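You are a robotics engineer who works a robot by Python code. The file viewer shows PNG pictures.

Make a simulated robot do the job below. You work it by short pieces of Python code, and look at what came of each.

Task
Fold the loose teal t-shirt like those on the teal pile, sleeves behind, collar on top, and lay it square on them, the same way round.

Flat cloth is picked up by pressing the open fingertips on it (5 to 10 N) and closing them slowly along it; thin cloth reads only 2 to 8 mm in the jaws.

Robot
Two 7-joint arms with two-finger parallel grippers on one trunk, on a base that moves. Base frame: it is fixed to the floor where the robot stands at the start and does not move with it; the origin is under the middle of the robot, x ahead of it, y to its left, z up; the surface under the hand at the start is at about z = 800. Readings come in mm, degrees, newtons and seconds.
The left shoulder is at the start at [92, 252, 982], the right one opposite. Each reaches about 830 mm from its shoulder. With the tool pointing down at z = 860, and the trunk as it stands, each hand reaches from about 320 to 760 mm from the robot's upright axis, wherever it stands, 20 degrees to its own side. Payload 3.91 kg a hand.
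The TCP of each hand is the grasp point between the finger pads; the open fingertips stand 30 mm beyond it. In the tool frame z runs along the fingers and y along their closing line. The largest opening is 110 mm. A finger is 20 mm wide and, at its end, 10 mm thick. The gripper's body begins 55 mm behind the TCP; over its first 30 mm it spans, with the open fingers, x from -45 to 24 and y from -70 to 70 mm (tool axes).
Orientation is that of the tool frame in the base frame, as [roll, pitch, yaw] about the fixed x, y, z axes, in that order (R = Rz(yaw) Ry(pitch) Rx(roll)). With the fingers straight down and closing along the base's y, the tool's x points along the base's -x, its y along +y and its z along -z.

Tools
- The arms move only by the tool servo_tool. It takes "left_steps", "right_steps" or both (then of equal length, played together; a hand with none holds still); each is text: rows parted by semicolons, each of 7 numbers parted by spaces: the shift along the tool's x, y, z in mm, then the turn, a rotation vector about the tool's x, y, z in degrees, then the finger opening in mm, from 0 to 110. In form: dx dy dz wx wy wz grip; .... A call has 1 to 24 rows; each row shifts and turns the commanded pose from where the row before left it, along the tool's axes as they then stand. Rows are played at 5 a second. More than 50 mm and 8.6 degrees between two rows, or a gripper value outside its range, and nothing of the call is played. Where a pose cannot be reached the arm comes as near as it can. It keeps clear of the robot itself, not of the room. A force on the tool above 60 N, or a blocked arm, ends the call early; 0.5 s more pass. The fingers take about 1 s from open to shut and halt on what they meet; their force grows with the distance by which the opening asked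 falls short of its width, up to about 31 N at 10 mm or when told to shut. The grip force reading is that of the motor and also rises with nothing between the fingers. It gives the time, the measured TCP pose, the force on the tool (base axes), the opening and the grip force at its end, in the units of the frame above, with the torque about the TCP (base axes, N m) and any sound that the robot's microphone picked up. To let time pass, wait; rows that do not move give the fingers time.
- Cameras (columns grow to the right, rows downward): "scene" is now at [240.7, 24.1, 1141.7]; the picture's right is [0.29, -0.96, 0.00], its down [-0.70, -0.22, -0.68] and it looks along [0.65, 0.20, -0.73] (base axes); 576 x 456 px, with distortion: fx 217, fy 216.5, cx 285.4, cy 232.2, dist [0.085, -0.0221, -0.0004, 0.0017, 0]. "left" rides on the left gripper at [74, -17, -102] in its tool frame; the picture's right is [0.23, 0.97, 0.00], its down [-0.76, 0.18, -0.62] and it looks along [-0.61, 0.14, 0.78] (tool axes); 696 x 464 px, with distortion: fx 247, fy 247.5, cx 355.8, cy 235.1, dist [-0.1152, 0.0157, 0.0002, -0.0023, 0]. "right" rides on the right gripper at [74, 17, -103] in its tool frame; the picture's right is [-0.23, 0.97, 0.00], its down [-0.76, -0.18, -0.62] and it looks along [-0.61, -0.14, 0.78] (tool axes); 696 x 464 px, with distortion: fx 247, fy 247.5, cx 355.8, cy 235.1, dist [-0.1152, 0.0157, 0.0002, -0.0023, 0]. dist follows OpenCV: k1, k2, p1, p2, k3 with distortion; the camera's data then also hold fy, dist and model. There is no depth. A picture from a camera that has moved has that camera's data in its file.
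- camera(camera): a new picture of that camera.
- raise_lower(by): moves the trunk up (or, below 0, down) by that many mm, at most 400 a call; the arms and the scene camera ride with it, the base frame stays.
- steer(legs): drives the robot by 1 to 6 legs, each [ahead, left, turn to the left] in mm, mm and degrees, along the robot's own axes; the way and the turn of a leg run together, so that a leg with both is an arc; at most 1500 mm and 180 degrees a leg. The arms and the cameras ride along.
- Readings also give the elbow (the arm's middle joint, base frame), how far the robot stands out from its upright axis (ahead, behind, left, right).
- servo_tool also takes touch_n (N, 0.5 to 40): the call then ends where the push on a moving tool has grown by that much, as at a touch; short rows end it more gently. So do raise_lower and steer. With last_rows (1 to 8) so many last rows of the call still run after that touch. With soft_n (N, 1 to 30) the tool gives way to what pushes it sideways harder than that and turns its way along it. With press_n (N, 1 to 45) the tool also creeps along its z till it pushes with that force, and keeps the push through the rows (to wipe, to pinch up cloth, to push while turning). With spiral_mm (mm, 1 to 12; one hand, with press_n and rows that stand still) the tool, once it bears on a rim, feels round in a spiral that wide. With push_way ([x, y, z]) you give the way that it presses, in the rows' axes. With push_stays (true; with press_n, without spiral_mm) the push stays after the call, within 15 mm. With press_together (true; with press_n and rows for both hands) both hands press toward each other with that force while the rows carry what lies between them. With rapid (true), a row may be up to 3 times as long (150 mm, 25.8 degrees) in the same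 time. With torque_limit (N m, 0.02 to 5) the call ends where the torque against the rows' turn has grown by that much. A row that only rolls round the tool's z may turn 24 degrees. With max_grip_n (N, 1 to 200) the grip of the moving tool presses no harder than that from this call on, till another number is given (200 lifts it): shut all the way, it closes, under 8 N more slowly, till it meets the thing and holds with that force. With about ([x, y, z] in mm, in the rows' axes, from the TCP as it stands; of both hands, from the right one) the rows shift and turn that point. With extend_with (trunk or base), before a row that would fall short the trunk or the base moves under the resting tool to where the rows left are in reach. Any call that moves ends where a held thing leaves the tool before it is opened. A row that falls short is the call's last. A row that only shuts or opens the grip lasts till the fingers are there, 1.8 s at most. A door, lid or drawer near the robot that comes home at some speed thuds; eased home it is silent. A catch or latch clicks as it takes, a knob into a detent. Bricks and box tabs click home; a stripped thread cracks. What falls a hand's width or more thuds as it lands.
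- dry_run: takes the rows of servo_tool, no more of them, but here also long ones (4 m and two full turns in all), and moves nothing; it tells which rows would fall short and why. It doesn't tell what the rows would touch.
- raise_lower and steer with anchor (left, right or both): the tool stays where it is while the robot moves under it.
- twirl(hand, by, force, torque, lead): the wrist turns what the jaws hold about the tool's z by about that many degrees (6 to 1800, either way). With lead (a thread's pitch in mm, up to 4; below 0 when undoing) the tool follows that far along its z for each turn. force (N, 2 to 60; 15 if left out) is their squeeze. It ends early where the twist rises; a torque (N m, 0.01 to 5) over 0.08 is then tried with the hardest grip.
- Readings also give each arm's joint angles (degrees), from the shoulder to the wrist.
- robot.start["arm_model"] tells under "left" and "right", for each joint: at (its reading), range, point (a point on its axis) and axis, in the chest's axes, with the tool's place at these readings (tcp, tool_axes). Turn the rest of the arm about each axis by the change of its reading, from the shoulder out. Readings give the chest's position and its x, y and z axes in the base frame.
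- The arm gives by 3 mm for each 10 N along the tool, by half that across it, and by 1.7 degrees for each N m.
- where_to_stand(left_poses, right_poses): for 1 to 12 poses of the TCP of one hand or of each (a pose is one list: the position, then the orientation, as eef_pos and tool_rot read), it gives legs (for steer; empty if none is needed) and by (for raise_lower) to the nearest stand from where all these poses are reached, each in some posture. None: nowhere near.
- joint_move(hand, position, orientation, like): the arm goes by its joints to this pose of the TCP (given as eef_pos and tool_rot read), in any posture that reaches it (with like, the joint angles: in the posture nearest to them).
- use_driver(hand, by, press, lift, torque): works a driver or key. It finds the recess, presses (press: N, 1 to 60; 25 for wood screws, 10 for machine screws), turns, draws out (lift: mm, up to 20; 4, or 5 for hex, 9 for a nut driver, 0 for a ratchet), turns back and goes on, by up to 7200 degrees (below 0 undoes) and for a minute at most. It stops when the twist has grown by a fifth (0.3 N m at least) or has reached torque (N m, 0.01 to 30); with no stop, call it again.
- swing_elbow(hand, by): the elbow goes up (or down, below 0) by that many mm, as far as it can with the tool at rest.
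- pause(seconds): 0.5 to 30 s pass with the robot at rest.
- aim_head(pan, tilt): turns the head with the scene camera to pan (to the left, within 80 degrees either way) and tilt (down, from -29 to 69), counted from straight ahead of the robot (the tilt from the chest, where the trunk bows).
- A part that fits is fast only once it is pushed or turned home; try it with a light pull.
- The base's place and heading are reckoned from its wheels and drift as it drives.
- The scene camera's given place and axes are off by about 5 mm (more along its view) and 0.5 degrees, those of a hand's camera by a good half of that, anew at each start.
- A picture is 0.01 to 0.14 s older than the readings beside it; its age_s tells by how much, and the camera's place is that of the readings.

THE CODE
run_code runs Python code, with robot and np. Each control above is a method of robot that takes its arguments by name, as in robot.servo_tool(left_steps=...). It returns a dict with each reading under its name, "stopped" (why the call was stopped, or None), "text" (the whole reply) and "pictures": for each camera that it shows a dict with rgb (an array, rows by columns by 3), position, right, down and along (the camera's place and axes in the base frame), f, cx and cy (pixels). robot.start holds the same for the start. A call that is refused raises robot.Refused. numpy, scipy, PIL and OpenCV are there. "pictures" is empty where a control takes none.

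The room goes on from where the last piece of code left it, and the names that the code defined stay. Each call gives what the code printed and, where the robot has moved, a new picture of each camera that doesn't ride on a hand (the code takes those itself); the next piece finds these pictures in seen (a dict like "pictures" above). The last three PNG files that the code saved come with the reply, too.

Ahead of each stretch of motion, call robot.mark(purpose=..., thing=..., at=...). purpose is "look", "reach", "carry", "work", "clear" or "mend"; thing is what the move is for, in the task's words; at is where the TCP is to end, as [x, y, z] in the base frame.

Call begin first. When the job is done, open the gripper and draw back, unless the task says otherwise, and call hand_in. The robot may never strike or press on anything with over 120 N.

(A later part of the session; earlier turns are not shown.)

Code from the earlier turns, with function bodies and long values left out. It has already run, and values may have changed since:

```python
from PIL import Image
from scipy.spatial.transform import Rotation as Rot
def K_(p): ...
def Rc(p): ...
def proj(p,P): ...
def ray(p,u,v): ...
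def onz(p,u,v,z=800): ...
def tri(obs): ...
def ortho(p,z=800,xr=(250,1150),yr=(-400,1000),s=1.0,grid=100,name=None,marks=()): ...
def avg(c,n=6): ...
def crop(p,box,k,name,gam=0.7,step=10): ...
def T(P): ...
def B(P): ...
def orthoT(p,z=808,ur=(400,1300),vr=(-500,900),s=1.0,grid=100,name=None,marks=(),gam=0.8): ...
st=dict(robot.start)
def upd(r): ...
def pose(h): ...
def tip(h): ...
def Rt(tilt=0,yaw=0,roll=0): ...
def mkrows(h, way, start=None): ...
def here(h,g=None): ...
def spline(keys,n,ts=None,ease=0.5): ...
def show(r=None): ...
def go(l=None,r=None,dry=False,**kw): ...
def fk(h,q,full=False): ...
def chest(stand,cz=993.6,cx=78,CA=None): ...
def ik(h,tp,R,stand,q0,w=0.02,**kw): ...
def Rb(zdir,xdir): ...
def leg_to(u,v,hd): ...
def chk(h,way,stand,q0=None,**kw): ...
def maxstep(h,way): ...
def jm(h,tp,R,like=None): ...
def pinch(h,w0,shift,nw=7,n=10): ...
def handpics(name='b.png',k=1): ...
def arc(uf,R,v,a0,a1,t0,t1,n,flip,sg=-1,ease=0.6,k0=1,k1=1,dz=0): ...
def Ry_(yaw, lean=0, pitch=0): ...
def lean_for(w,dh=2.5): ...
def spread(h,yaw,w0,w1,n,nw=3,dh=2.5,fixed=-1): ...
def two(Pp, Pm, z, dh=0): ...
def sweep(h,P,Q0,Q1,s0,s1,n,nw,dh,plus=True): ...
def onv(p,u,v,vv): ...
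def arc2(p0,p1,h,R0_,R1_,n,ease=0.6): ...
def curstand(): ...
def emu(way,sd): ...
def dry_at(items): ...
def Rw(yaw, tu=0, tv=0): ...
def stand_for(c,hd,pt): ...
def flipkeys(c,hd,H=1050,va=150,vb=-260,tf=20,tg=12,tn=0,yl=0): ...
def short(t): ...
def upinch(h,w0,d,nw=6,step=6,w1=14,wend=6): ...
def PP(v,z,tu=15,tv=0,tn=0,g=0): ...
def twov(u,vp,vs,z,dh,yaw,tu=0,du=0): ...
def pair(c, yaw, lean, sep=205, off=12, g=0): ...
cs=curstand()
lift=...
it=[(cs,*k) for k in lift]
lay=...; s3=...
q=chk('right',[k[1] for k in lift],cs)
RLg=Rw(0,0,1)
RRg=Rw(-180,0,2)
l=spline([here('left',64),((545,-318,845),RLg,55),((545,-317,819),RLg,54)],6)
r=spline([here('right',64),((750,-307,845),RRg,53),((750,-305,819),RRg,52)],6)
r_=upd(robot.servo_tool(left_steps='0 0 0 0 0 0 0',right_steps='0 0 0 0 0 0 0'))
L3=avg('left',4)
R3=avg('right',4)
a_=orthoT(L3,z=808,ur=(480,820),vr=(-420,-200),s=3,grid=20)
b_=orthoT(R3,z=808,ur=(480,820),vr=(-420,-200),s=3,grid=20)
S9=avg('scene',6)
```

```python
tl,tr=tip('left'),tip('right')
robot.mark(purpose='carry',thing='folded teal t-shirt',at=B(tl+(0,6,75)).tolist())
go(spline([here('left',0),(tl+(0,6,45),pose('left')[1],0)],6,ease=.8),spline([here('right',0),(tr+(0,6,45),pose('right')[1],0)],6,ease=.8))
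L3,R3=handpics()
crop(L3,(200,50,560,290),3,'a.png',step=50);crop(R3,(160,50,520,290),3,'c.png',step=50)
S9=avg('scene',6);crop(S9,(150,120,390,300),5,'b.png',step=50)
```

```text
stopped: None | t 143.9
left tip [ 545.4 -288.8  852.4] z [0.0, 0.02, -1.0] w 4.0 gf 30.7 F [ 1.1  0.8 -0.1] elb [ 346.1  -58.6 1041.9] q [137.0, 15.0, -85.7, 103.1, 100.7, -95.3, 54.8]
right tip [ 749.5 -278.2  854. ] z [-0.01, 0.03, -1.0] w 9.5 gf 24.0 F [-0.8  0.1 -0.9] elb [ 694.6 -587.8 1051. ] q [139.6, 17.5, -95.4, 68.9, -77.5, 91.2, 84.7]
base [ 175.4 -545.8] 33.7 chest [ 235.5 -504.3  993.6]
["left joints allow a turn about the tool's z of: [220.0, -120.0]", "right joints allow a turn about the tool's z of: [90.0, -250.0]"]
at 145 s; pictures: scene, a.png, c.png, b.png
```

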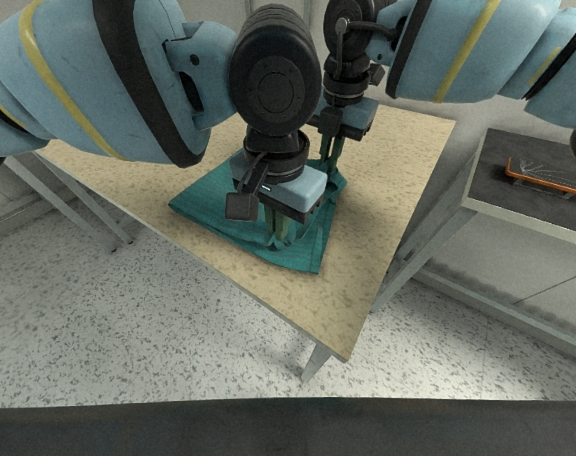

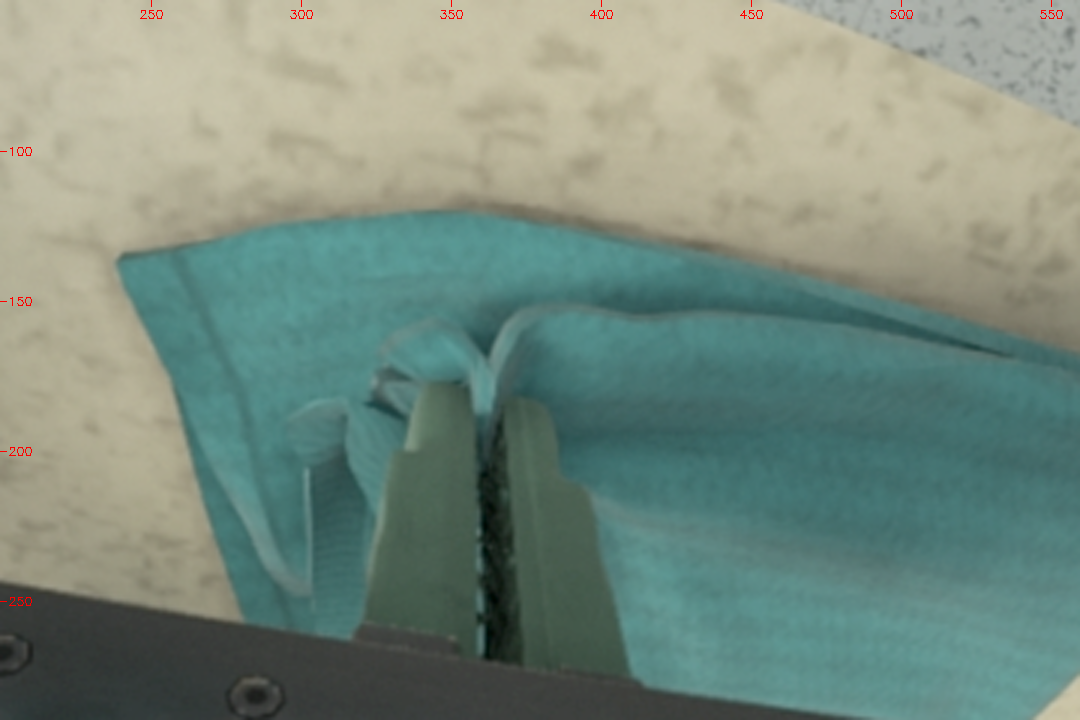

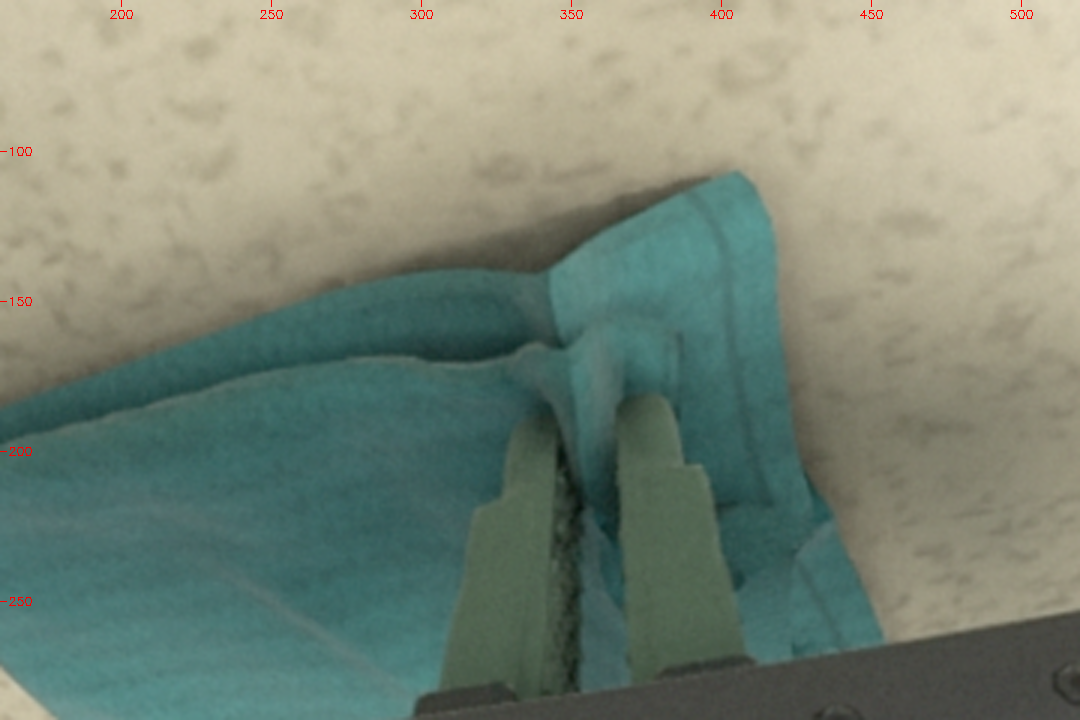

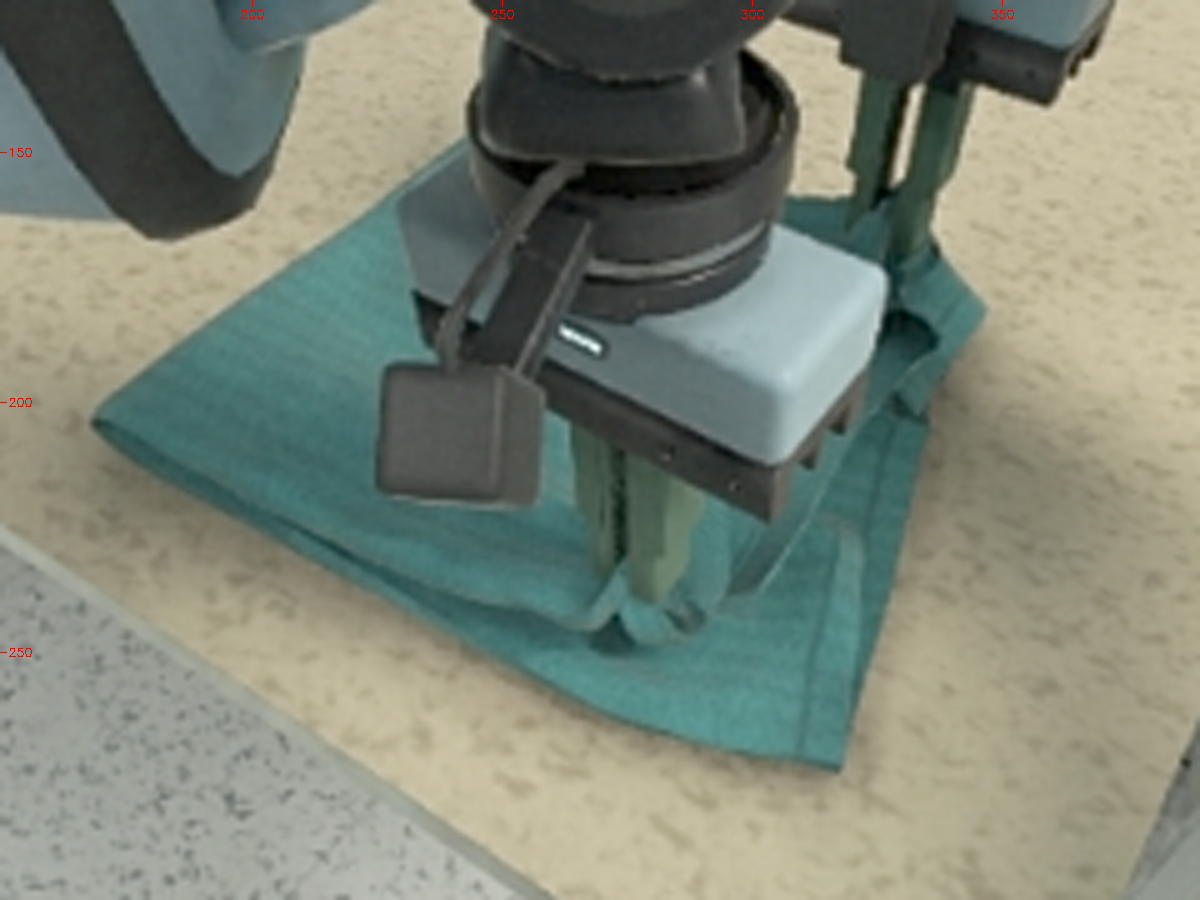

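```python
robot.mark(purpose='mend',thing='left grip on the folded t-shirt',at=B((545,-295,842)).tolist())
go(spline([here('left',0),((545,-295,815),Rw(0,0,0),0)],6,ease=.8),spline([here('right',0),((749.5,-285,817),pose('right')[1],0)],6,ease=.8))
L3=avg('left',3);R3=avg('right',3)
a_=orthoT(L3,z=808,ur=(480,820),vr=(-420,-200),s=3,grid=20);b_=orthoT(R3,z=808,ur=(480,820),vr=(-420,-200),s=3,grid=20)
Image.fromarray(np.hstack([a_,b_])).save('a.png')
crop(L3,(200,50,560,290),3,'c.png',step=50)
S9=avg('scene',6);crop(S9,(150,120,390,300),5,'b.png',step=50)
```

```text
stopped: None | t 147.1
left tip [ 544.6 -295.2  815.5] z [-0.0, 0.01, -1.0] w 4.0 gf 31.4 F [0.7 1.8 3.3] elb [ 350.2  -58.1 1020. ] q [133.3, 14.8, -87.9, 104.6, 97.0, -92.5, 56.6]
right tip [ 749.5 -284.4  818.8] z [-0.01, 0.03, -1.0] w 9.5 gf 24.1 F [-0.4  0.7  4. ] elb [ 700.1 -596.8 1034.1] q [136.6, 19.4, -96.5, 72.2, -79.6, 87.9, 85.9]
base [ 175.3 -545.8] 33.7 chest [ 235.1 -504.4  993.7]
["left joints allow a turn about the tool's z of: [220.0, -130.0]", "right joints allow a turn about the tool's z of: [90.0, -250.0]"]
at 149 s; pictures: scene, a.png, c.png, b.png
```

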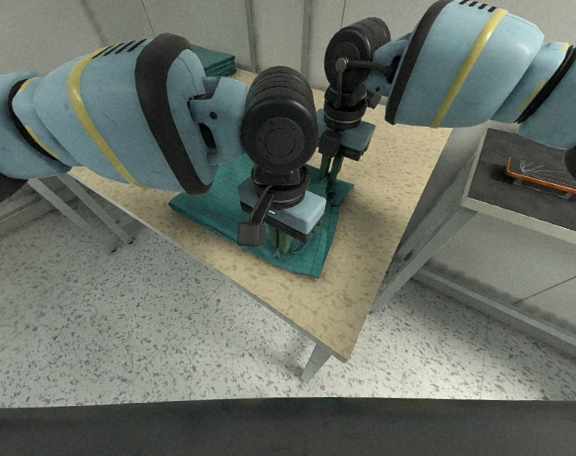

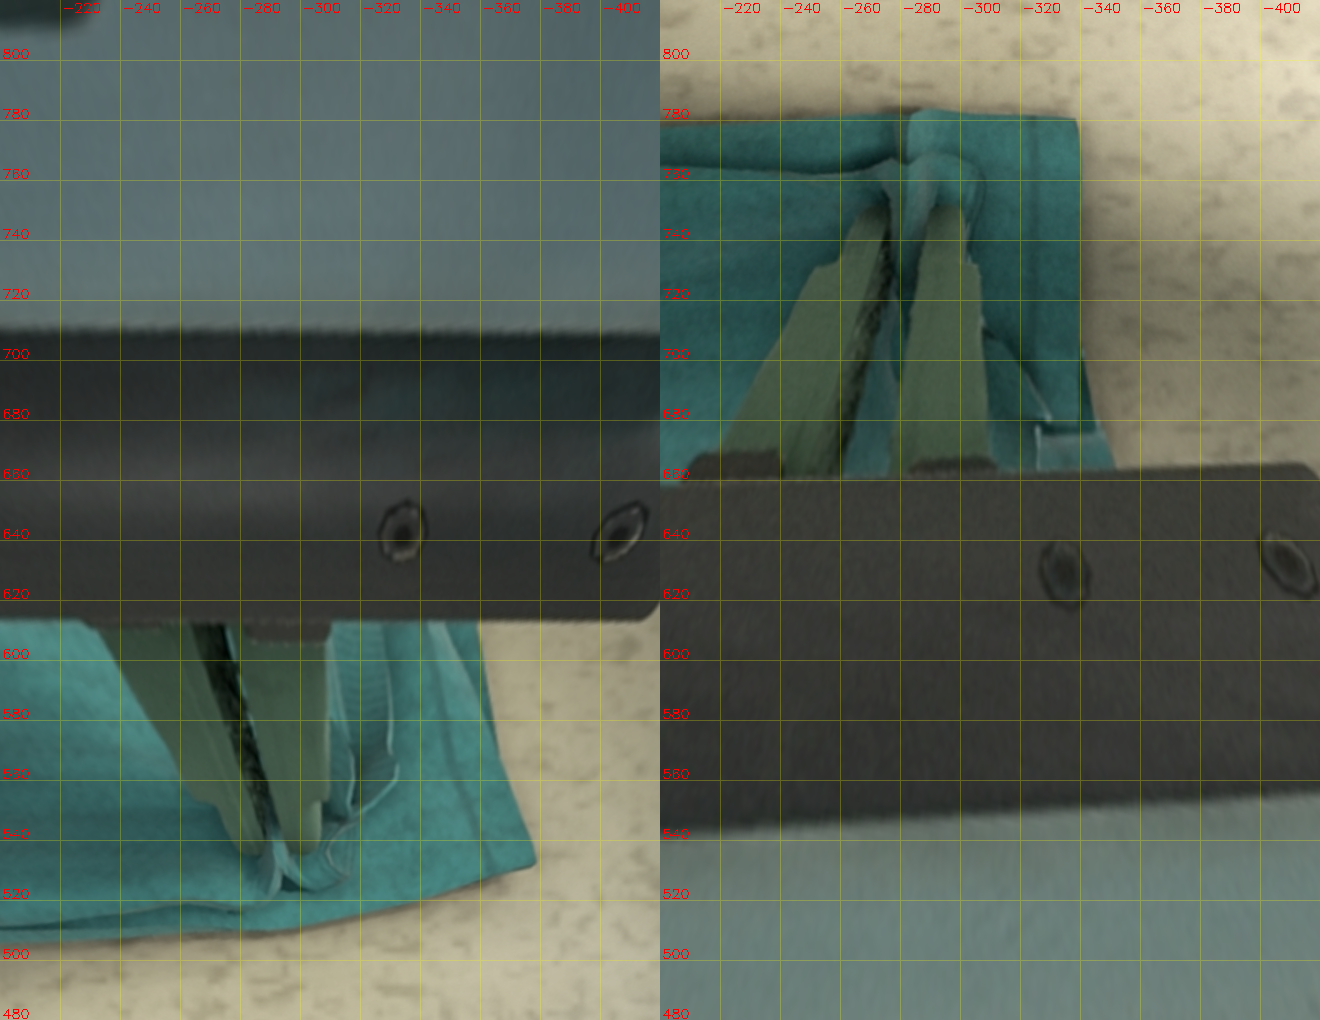

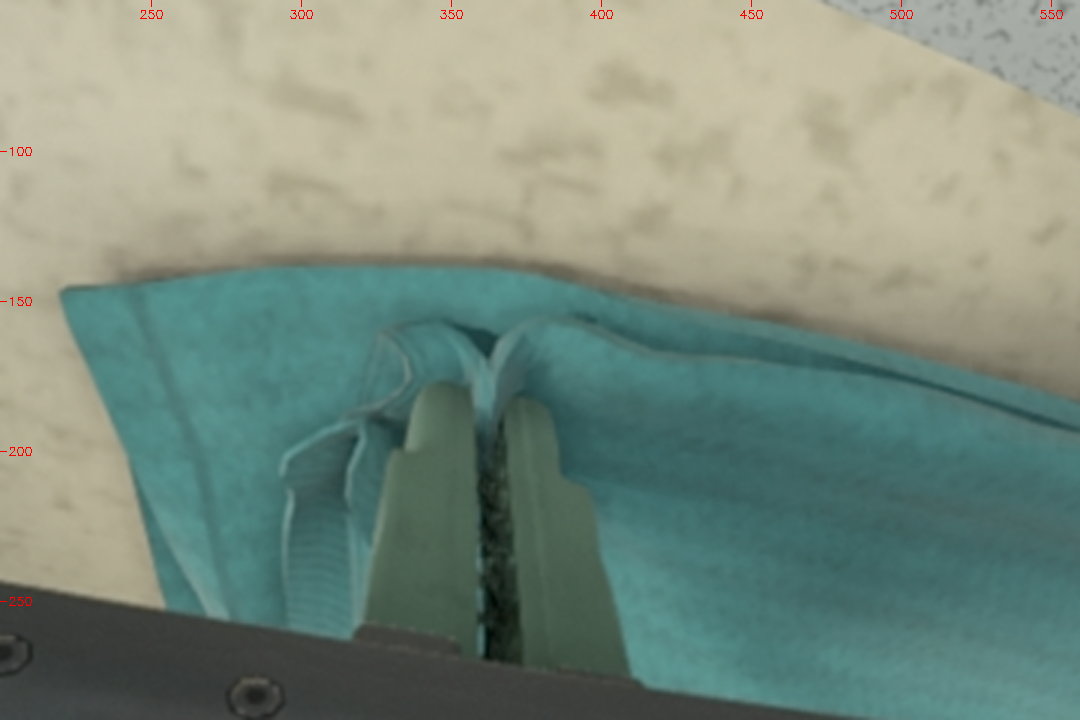

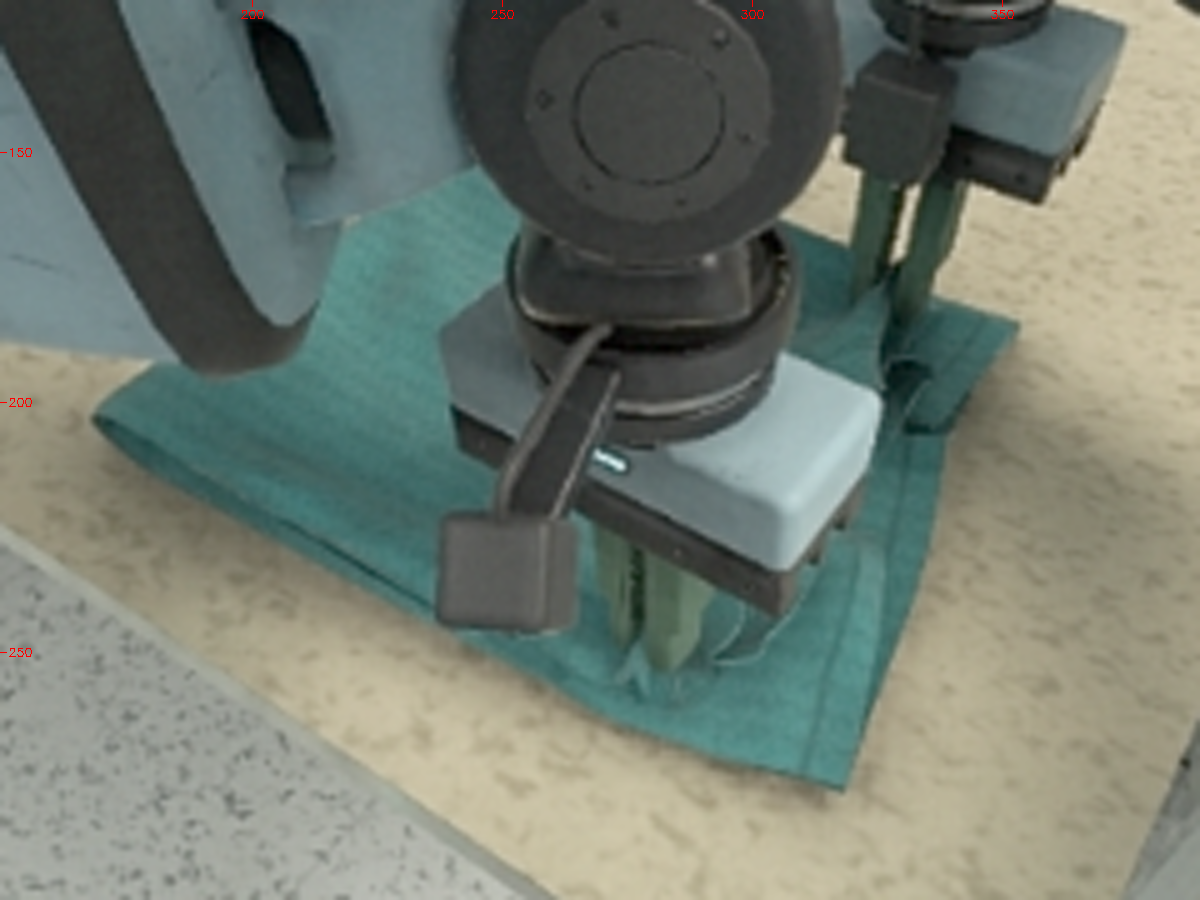

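```python
print(tip('left'),tip('right'))
handpics()
```

```text
[ 544.6 -295.2  815.5] [ 749.5 -284.4  818.8]
at 152 s; pictures: b.png
```

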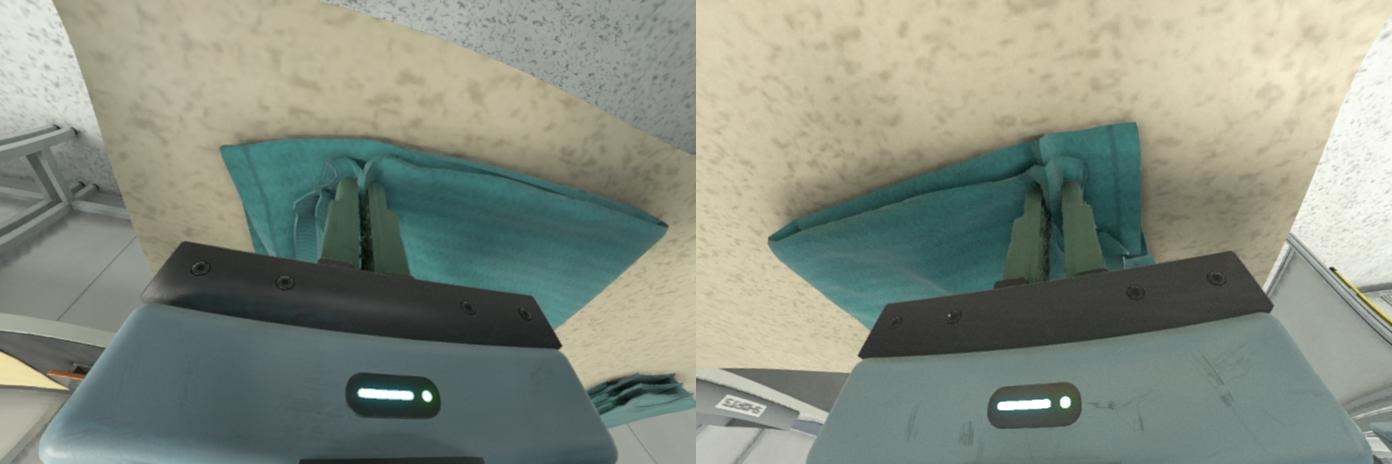

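```python
l=avg('left',4); s=avg('scene',4)
crop(l,(200,110,460,290),5,'a.png',20)
orthoT(l,808,(470,640),(-420,-200),4,20,'b.png')
orthoT(s,808,(440,860),(-440,20),2,50,'c.png')
print(st['text'] if 'text' in st else st.keys())
```

```text
time_s: 147.1
left_eef_pos: [607.2, -123.3, 845.5]
left_tool_rot: [179.6, -0.1, -162.7]
left_ft_force: [0.2, 1.9, 3.3]
left_torque: [-0.04, -0.01, 0.01]
left_grip_width: 4.0
left_gripper_force: 31.4
left_joint angles: [133.3, 14.8, -87.9, 104.6, 97.0, -92.5, 56.6]
left_elbow: [351.9, 46.8, 1020.0]
right_eef_pos: [800.4, -53.8, 848.8]
right_tool_rot: [-178.0, 0.4, 17.1]
right_ft_force: [-0.6, 0.6, 4.0]
right_torque: [-0.01, 0.03, 0.02]
right_grip_width: 9.5
right_gripper_force: 24.1
right_joint angles: [136.6, 19.4, -96.5, 72.2, -79.6, 87.9, 85.9]
right_elbow: [844.0, -366.0, 1034.1]
left joints allow a turn about the tool's z of: [220.0, -130.0]
right joints allow a turn about the tool's z of: [90.0, -250.0]
trunk travel left (down, up): [-238.0, 276.0]
robot x, y, heading: [327.2, -470.7, 50.7]
stands out: [700.0, 320.0, 360.0, 400.0]
chest position: [372.3, -413.6, 993.7]
chest axes: [[0.5078, 0.6203, -0.5978], [-0.7739, 0.6333, -0.0002], [0.3785, 0.4627, 0.8016]]
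head pan, tilt: [0.0, 51.9]
at 155 s; pictures: a.png, b.png, c.png
```

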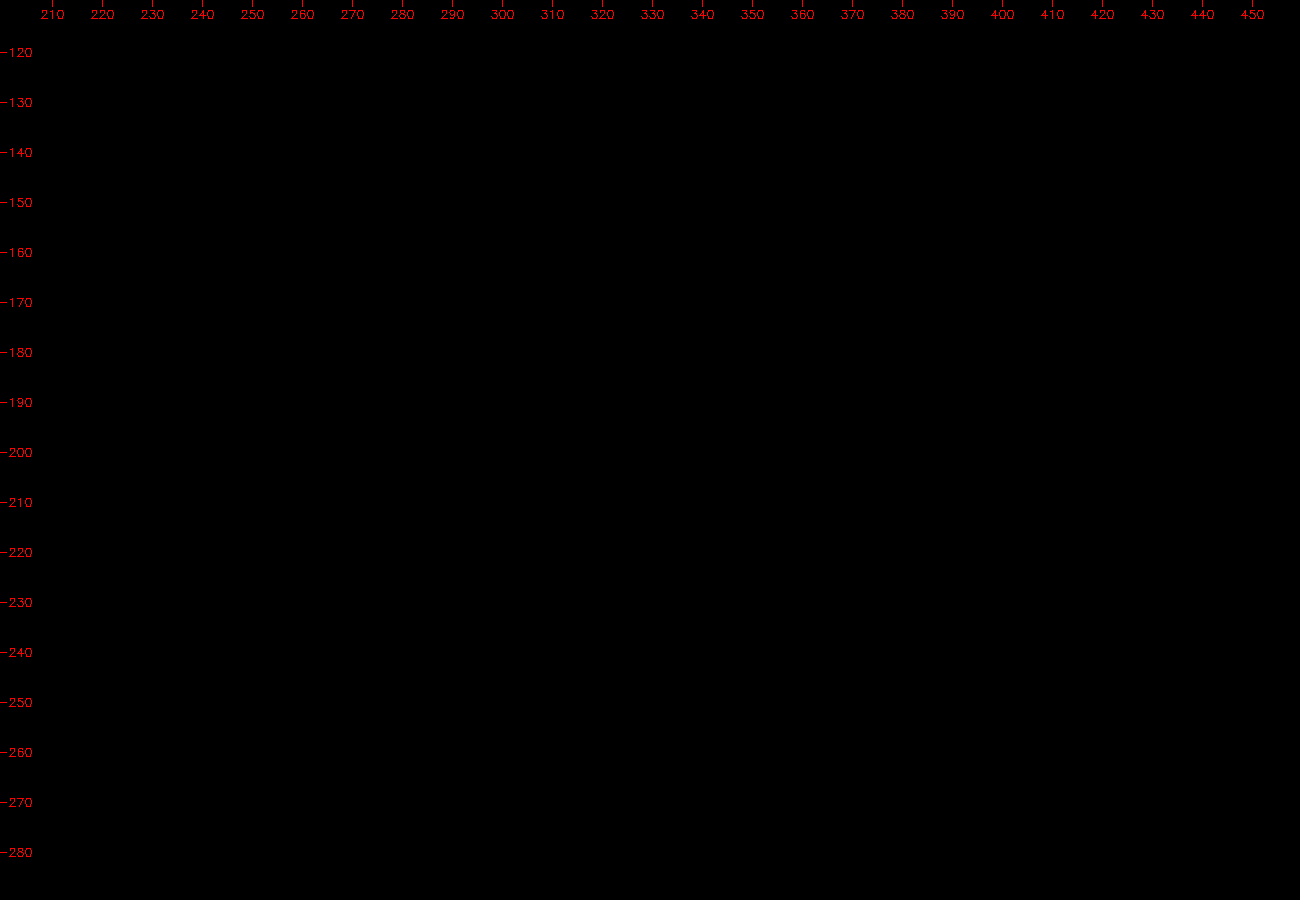

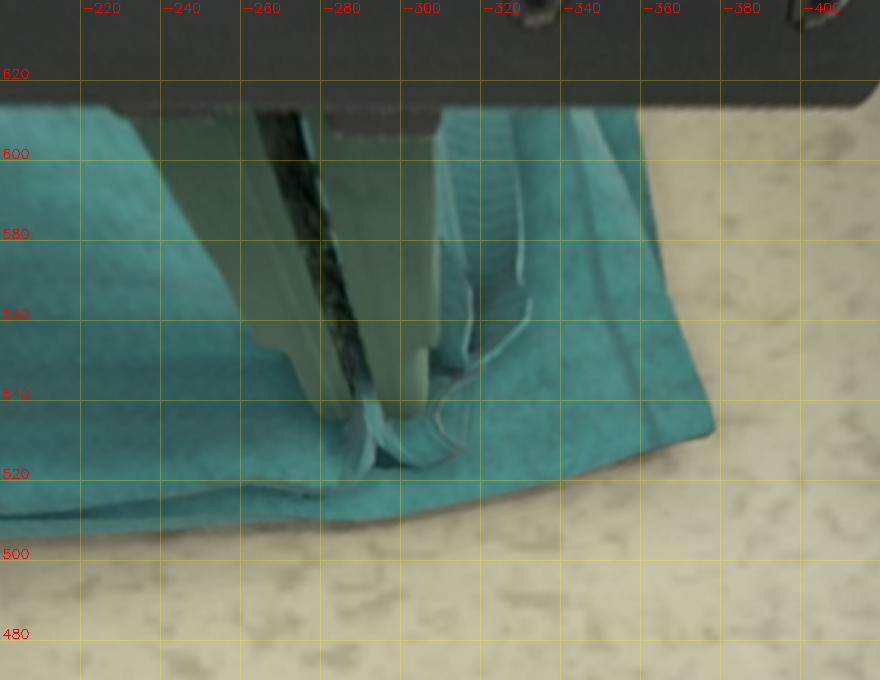

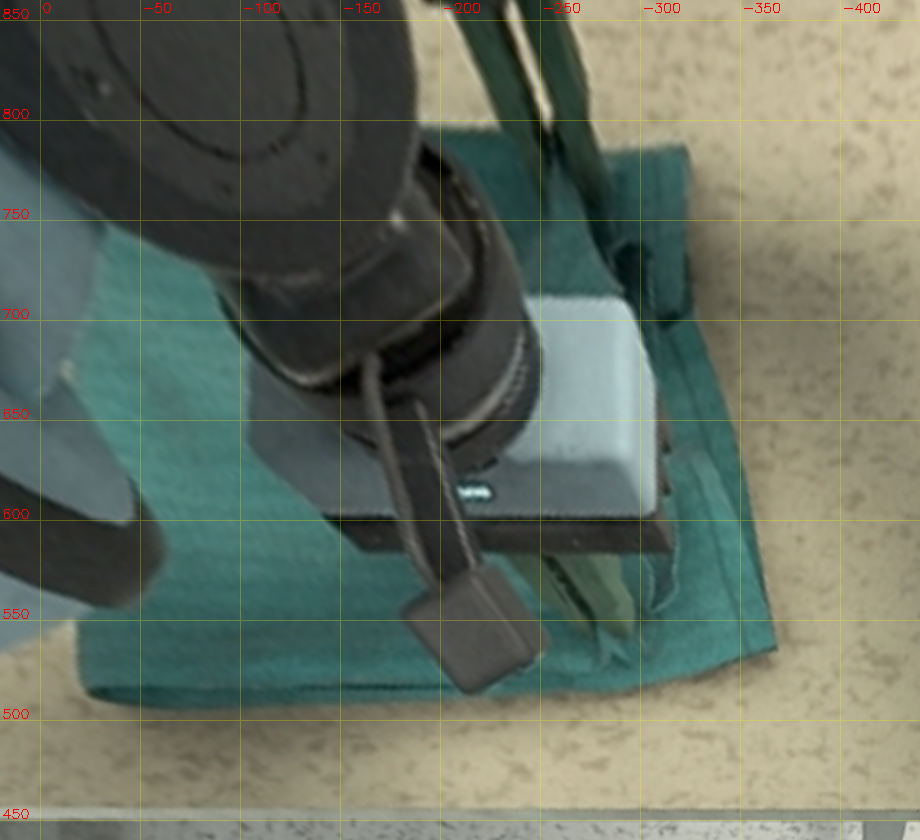

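```python
def fing(u,vp,w,zp,dh):
    return twov(u,vp,vp-(w+10),zp+dh/2,dh,0)
rows=[fing(545,-288,12,818,1),fing(545.5,-288,16,823,4),fing(546,-288,28,826,8),fing(547,-288,44,827,10),fing(548,-288,58,826,6),fing(548,-288,60,824,0),fing(548,-288,60,823,-5)]
x=go(l=rows,dry=True)
if 'short' not in x['text']:
    robot.mark(purpose='mend',thing='loose teal t-shirt',at=B(rows[-1][0]+np.array([0,0,30])).tolist())
    go(l=rows)
    l=avg('left',3)
    crop(l,(200,110,460,290),4,'a.png',0.7,20)
    orthoT(l,810,(470,640),(-420,-200),4,20,'b.png')
    print(tip('left'))
```

```text
every row is in reach
stopped: None | t 160.1
left tip [ 547.9 -322.6  820.1] z [0.0, 0.06, -1.0] w 60.2 gf 0.0 F [0.3 1.3 0.3] elb [ 370.4  -84.1 1033.1] q [135.9, 9.1, -89.1, 103.0, 97.6, -93.3, 60.0]
right tip [ 749.7 -284.5  818.8] z [-0.01, 0.03, -1.0] w 9.5 gf 23.5 F [0.1 0.4 3.9] elb [ 701.3 -597.1 1032.9] q [136.9, 19.5, -96.4, 72.3, -79.5, 88.1, 86.0]
base [ 175.4 -545.8] 33.7 chest [ 235.6 -504.1  992. ]
["left joints allow a turn about the tool's z of: [230.0, -110.0]"]
[ 547.9 -322.6  820.1]
at 160 s; pictures: scene, a.png, b.png
```

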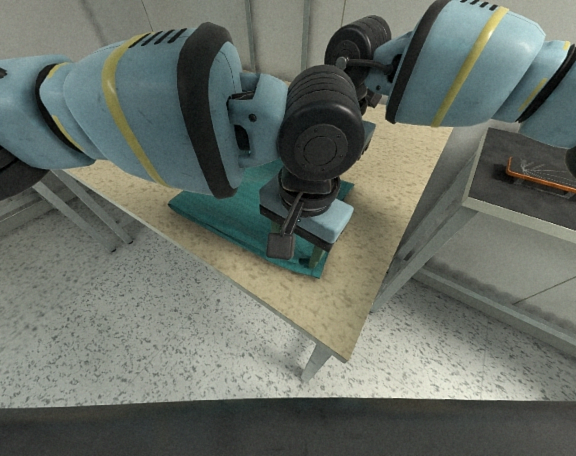

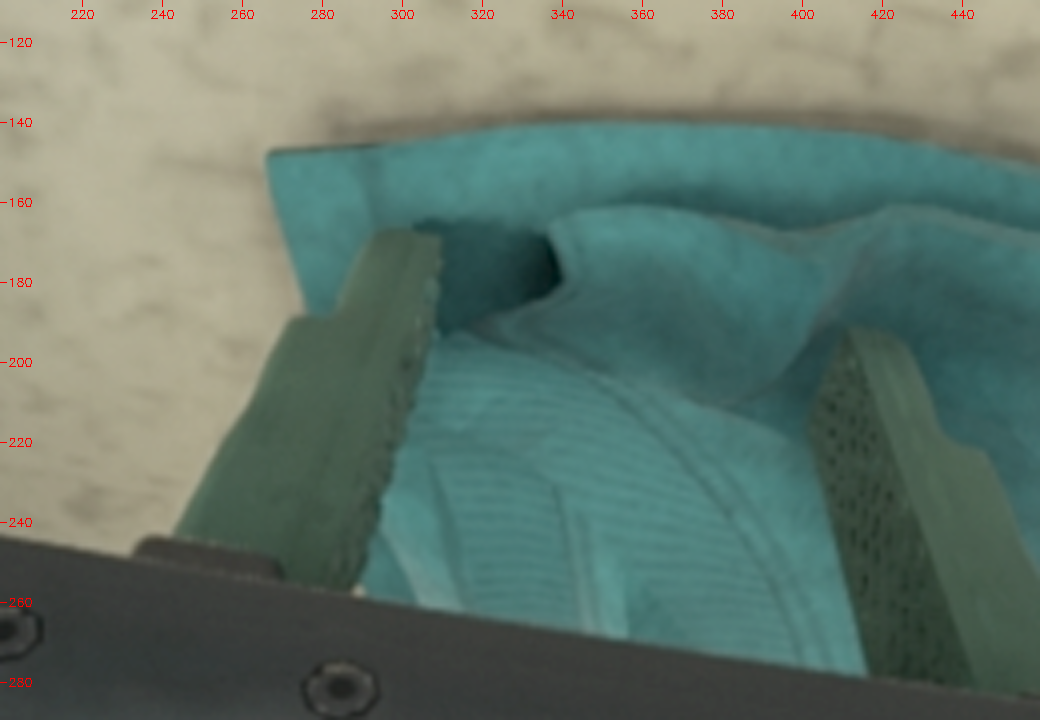

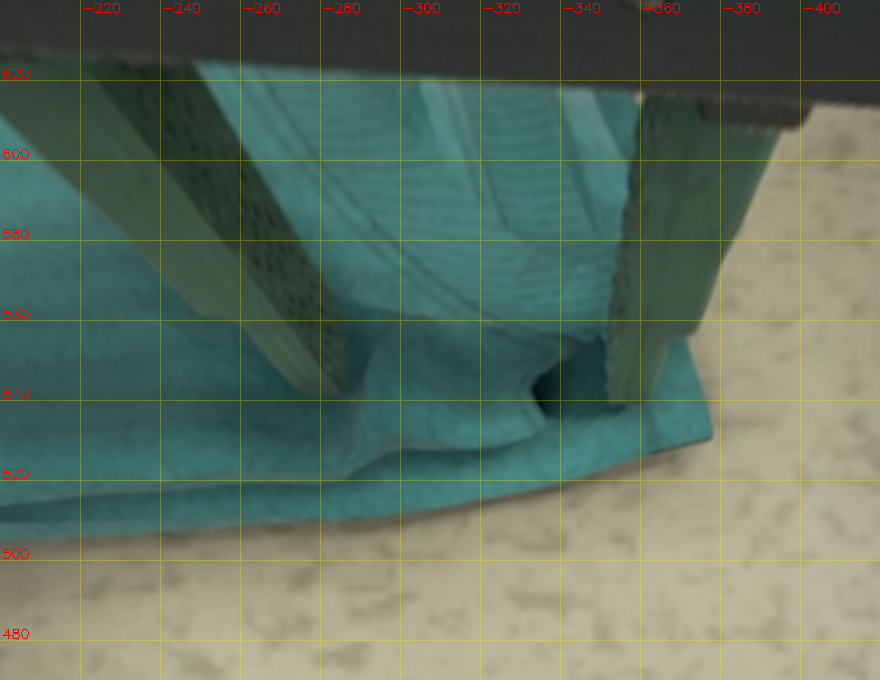

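```python
l=avg('left',6)
crop(l,(255,135,375,225),9,'a.png',0.5,10)
s=avg('scene',6)
crop(s,(270,225,350,295),12,'b.png',0.6,10)
```

```text
at 160 s; pictures: a.png, b.png
```

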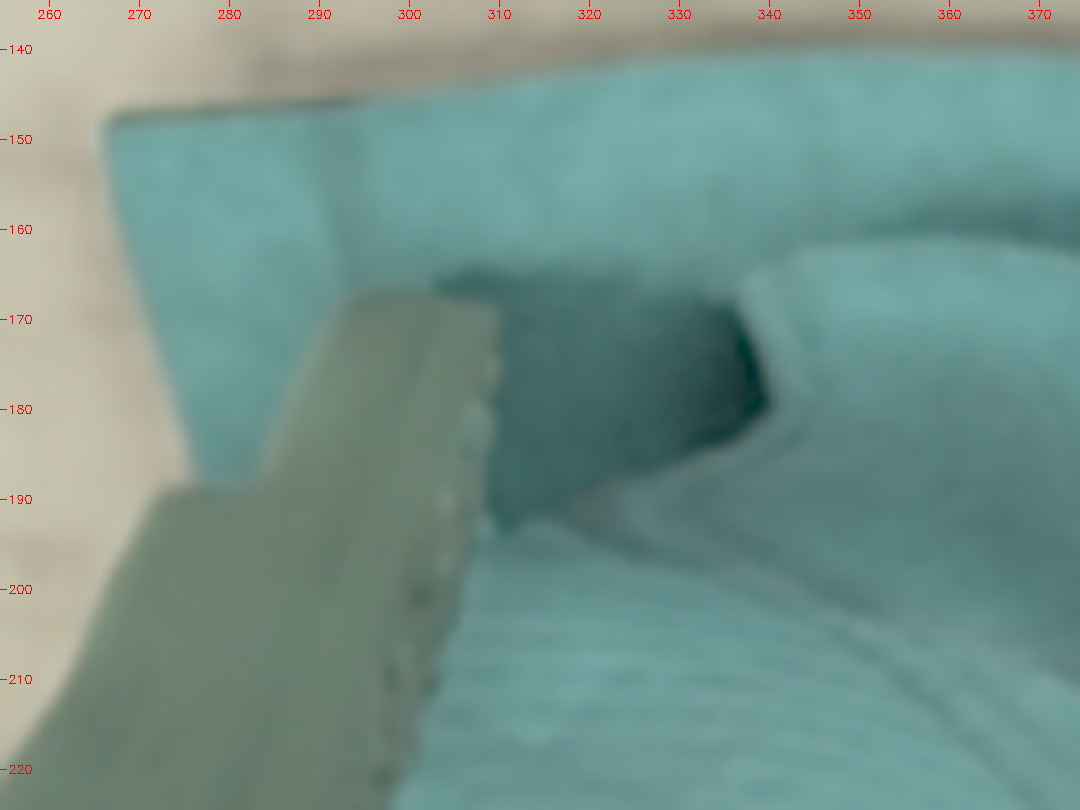

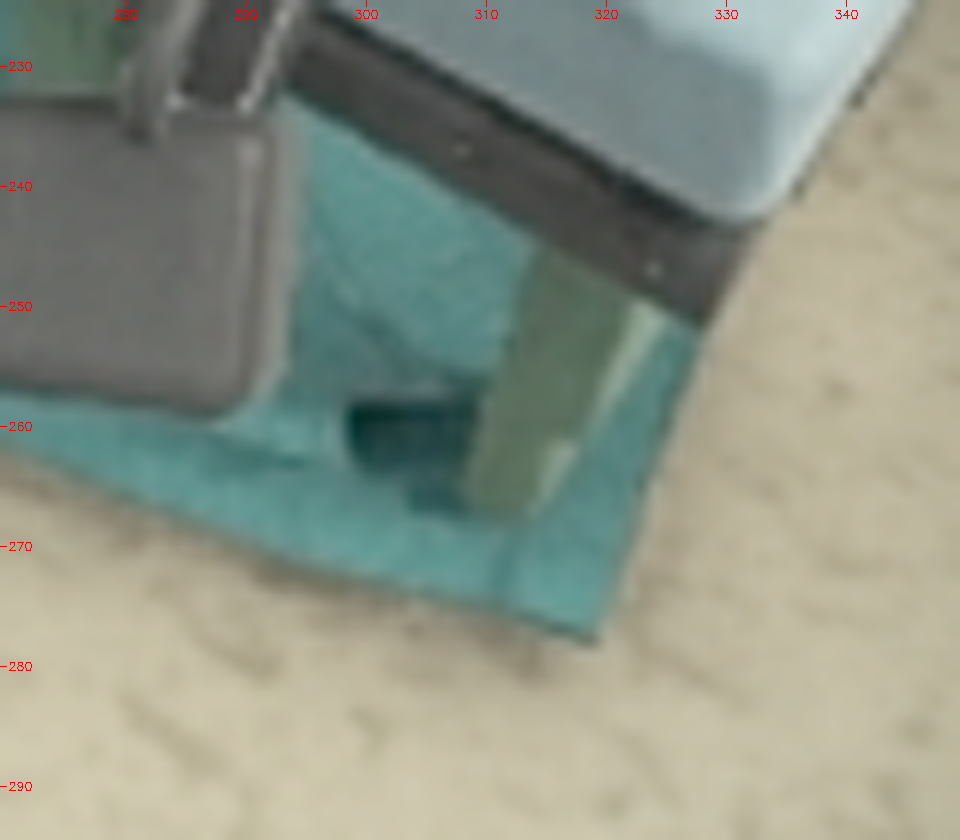

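```python
robot.mark(purpose='mend',thing='loose teal t-shirt',at=B((542,-326,843)).tolist())
r0=[fing(543,-288,66,821.5,-5.5),fing(542,-288,66,818,-5.5)]
go(l=r0)
F0=np.array(st['left_ft_force']);M0=np.array(st['left_torque']);print(T(F0),T(M0))
go(l=[here('left',66)]*8,press_n=8)
print(T(np.array(st['left_ft_force'])),T(np.array(st['left_torque'])))
l=avg('left',3)
crop(l,(200,110,460,290),4,'a.png',0.7,20)
```

```text
stopped: None | t 160.9
left tip [ 542.5 -326.8  815.1] z [0.0, 0.07, -1.0] w 66.2 gf 0.0 F [0.8 1.1 0.3] elb [ 371.3  -85.4 1032. ] q [135.8, 8.8, -89.6, 104.5, 96.9, -93.2, 61.8]
right tip [ 749.9 -284.5  818.7] z [-0.01, 0.03, -1.0] w 9.5 gf 23.2 F [-0.1  0.6  4. ] elb [ 701.3 -597.1 1032.9] q [136.9, 19.5, -96.4, 72.3, -79.5, 88.1, 86.0]
base [ 175.4 -545.8] 33.7 chest [ 235.7 -504.1  992. ]
["left joints allow a turn about the tool's z of: [230.0, -110.0]"]
[0.8 1.1 0.3] [-0.1  0.1  0. ]
stopped: None | t 162.8
left tip [ 542.  -326.4  809.5] z [0.0, 0.07, -1.0] w 66.2 gf 0.2 F [1.4 0.5 6.7] elb [ 371.6  -84.4 1028.9] q [135.2, 8.9, -89.9, 104.7, 96.3, -92.8, 62.2]
right tip [ 749.7 -284.7  818.7] z [-0.01, 0.03, -1.0] w 9.5 gf 23.1 F [0.2 0.8 4.2] elb [ 701.3 -597.1 1032.9] q [136.8, 19.5, -96.4, 72.3, -79.6, 88.0, 86.0]
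base [ 175.4 -545.8] 33.7 chest [ 235.4 -504.4  992. ]
["left joints allow a turn about the tool's z of: [230.0, -110.0]"]
[1.4 0.5 6.7] [-0.3  0.   0. ]
at 163 s; pictures: scene, a.png
```

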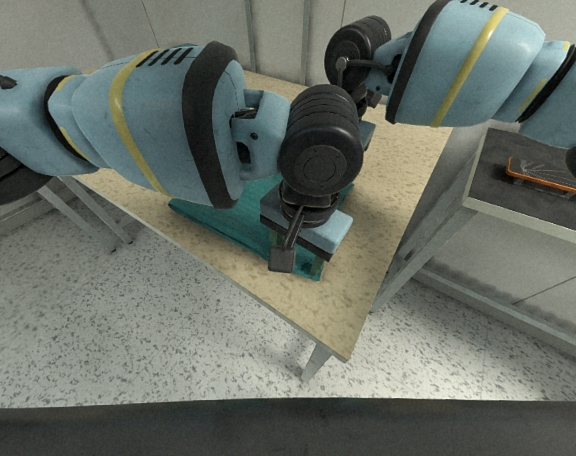

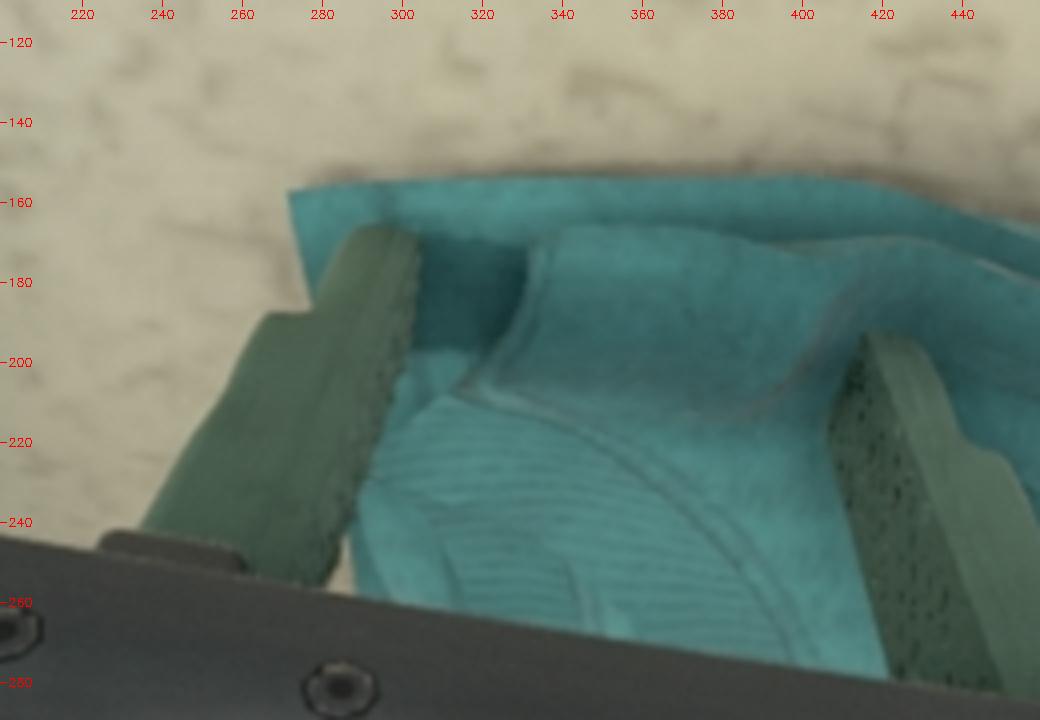

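```python
F1=np.array(st['left_ft_force']);M1=np.array(st['left_torque'])
print(['%.3f'%a for a in T(M0)],['%.3f'%a for a in T(M1)],T(F0),T(F1))
print(st['text'][:900])
```

```text
['-0.122', '0.079', '0.000'] ['-0.279', '0.012', '0.010'] [0.8 1.1 0.3] [1.4 0.5 6.7]
time_s: 162.8
left_eef_pos: [614.3, -155.7, 839.4]
left_tool_rot: [175.9, 0.2, -162.8]
left_ft_force: [1.2, 0.9, 6.7]
left_mean force: [0.05, 0.9, 5.45]
left_torque: [-0.27, -0.07, 0.01]
left_grip_width: 66.2
left_gripper_force: 0.2
left_joint angles: [135.2, 8.9, -89.9, 104.7, 96.3, -92.8, 62.2]
left_elbow: [380.1, 27.9, 1028.9]
right_eef_pos: [800.6, -54.0, 848.7]
right_tool_rot: [-178.0, 0.3, 17.0]
right_ft_force: [0.0, 0.8, 4.2]
right_mean force: [-0.04, 0.61, 3.78]
right_torque: [0.01, 0.01, 0.01]
right_grip_width: 9.5
right_gripper_force: 23.1
right_joint angles: [136.8, 19.5, -96.4, 72.3, -79.6, 88.0, 86.0]
right_elbow: [845.2, -366.0, 1032.9]
left joints allow a turn about the tool's z of: [230.0, -110.0]
trunk travel left (down, up): [-238.0, 276.0]
robot x, y, heading: [327.3, -470.7, 50.7]
stands out: [700.0, 320.0, 330.0, 400.0]
chest position: [372.6, -413.5, 992.0]
chest ax
at 163 s; pictures: none, as the robot has not moved
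```

```python
zp0=tip('left')[2]+2.7
rows=[fing(542,-288.3,66,zp0-0.3,-4.7)]*4
for w in (60,54,48,42,36,30,24,19,14):
    dh=-4.7 if w>=24 else -4.7*(w+10)/34
    th=np.arcsin(-dh/(w+10))
    rows.append(fing(542,-288.3,w,zp0-0.3+5*(np.sin(th)-0.062),dh))
robot.mark(purpose='mend',thing='loose teal t-shirt',at=B(rows[-1][0]+np.array([0,0,30])).tolist())
go(l=rows,press_n=8)
x=upd(robot.servo_tool(left_steps='0 0 0 0 0 0 0')); show(x)
l,r=handpics()
crop(l,(200,110,460,290),4,'a.png',0.7,20)
```

```text
stopped: None | t 165.8
left tip [ 542.7 -301.2  809.9] z [0.0, 0.14, -0.99] w 16.2 gf 7.0 F [ 0.5 -1.3  7. ] elb [ 367.   -78.5 1032.9] q [136.1, 10.2, -91.3, 104.8, 94.9, -95.1, 60.3]
right tip [ 749.5 -284.7  818.8] z [-0.01, 0.03, -1.0] w 9.5 gf 23.8 F [0.2 0.4 3.8] elb [ 701.3 -597.1 1032.9] q [136.8, 19.5, -96.4, 72.3, -79.6, 88.0, 86.0]
base [ 175.4 -545.8] 33.7 chest [ 235.4 -504.5  992.1]
["left joints allow a turn about the tool's z of: [230.0, -110.0]"]
stopped: None | t 166.8
left tip [ 542.8 -300.9  810. ] z [0.0, 0.15, -0.99] w 10.2 gf 27.4 F [ 1.5 -0.7  7.1] elb [ 367.   -78.5 1032.9] q [136.2, 10.2, -91.3, 105.0, 94.7, -95.2, 60.4]
right tip [ 749.5 -284.7  818.8] z [-0.01, 0.03, -1.0] w 9.5 gf 23.6 F [-0.2  0.7  3.9] elb [ 701.3 -597.1 1032.9] q [136.9, 19.5, -96.4, 72.3, -79.5, 88.0, 86.0]
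base [ 175.4 -545.8] 33.7 chest [ 235.5 -504.5  992.1]
["left joints allow a turn about the tool's z of: [230.0, -110.0]"]
at 167 s; pictures: scene, b.png, a.png
```

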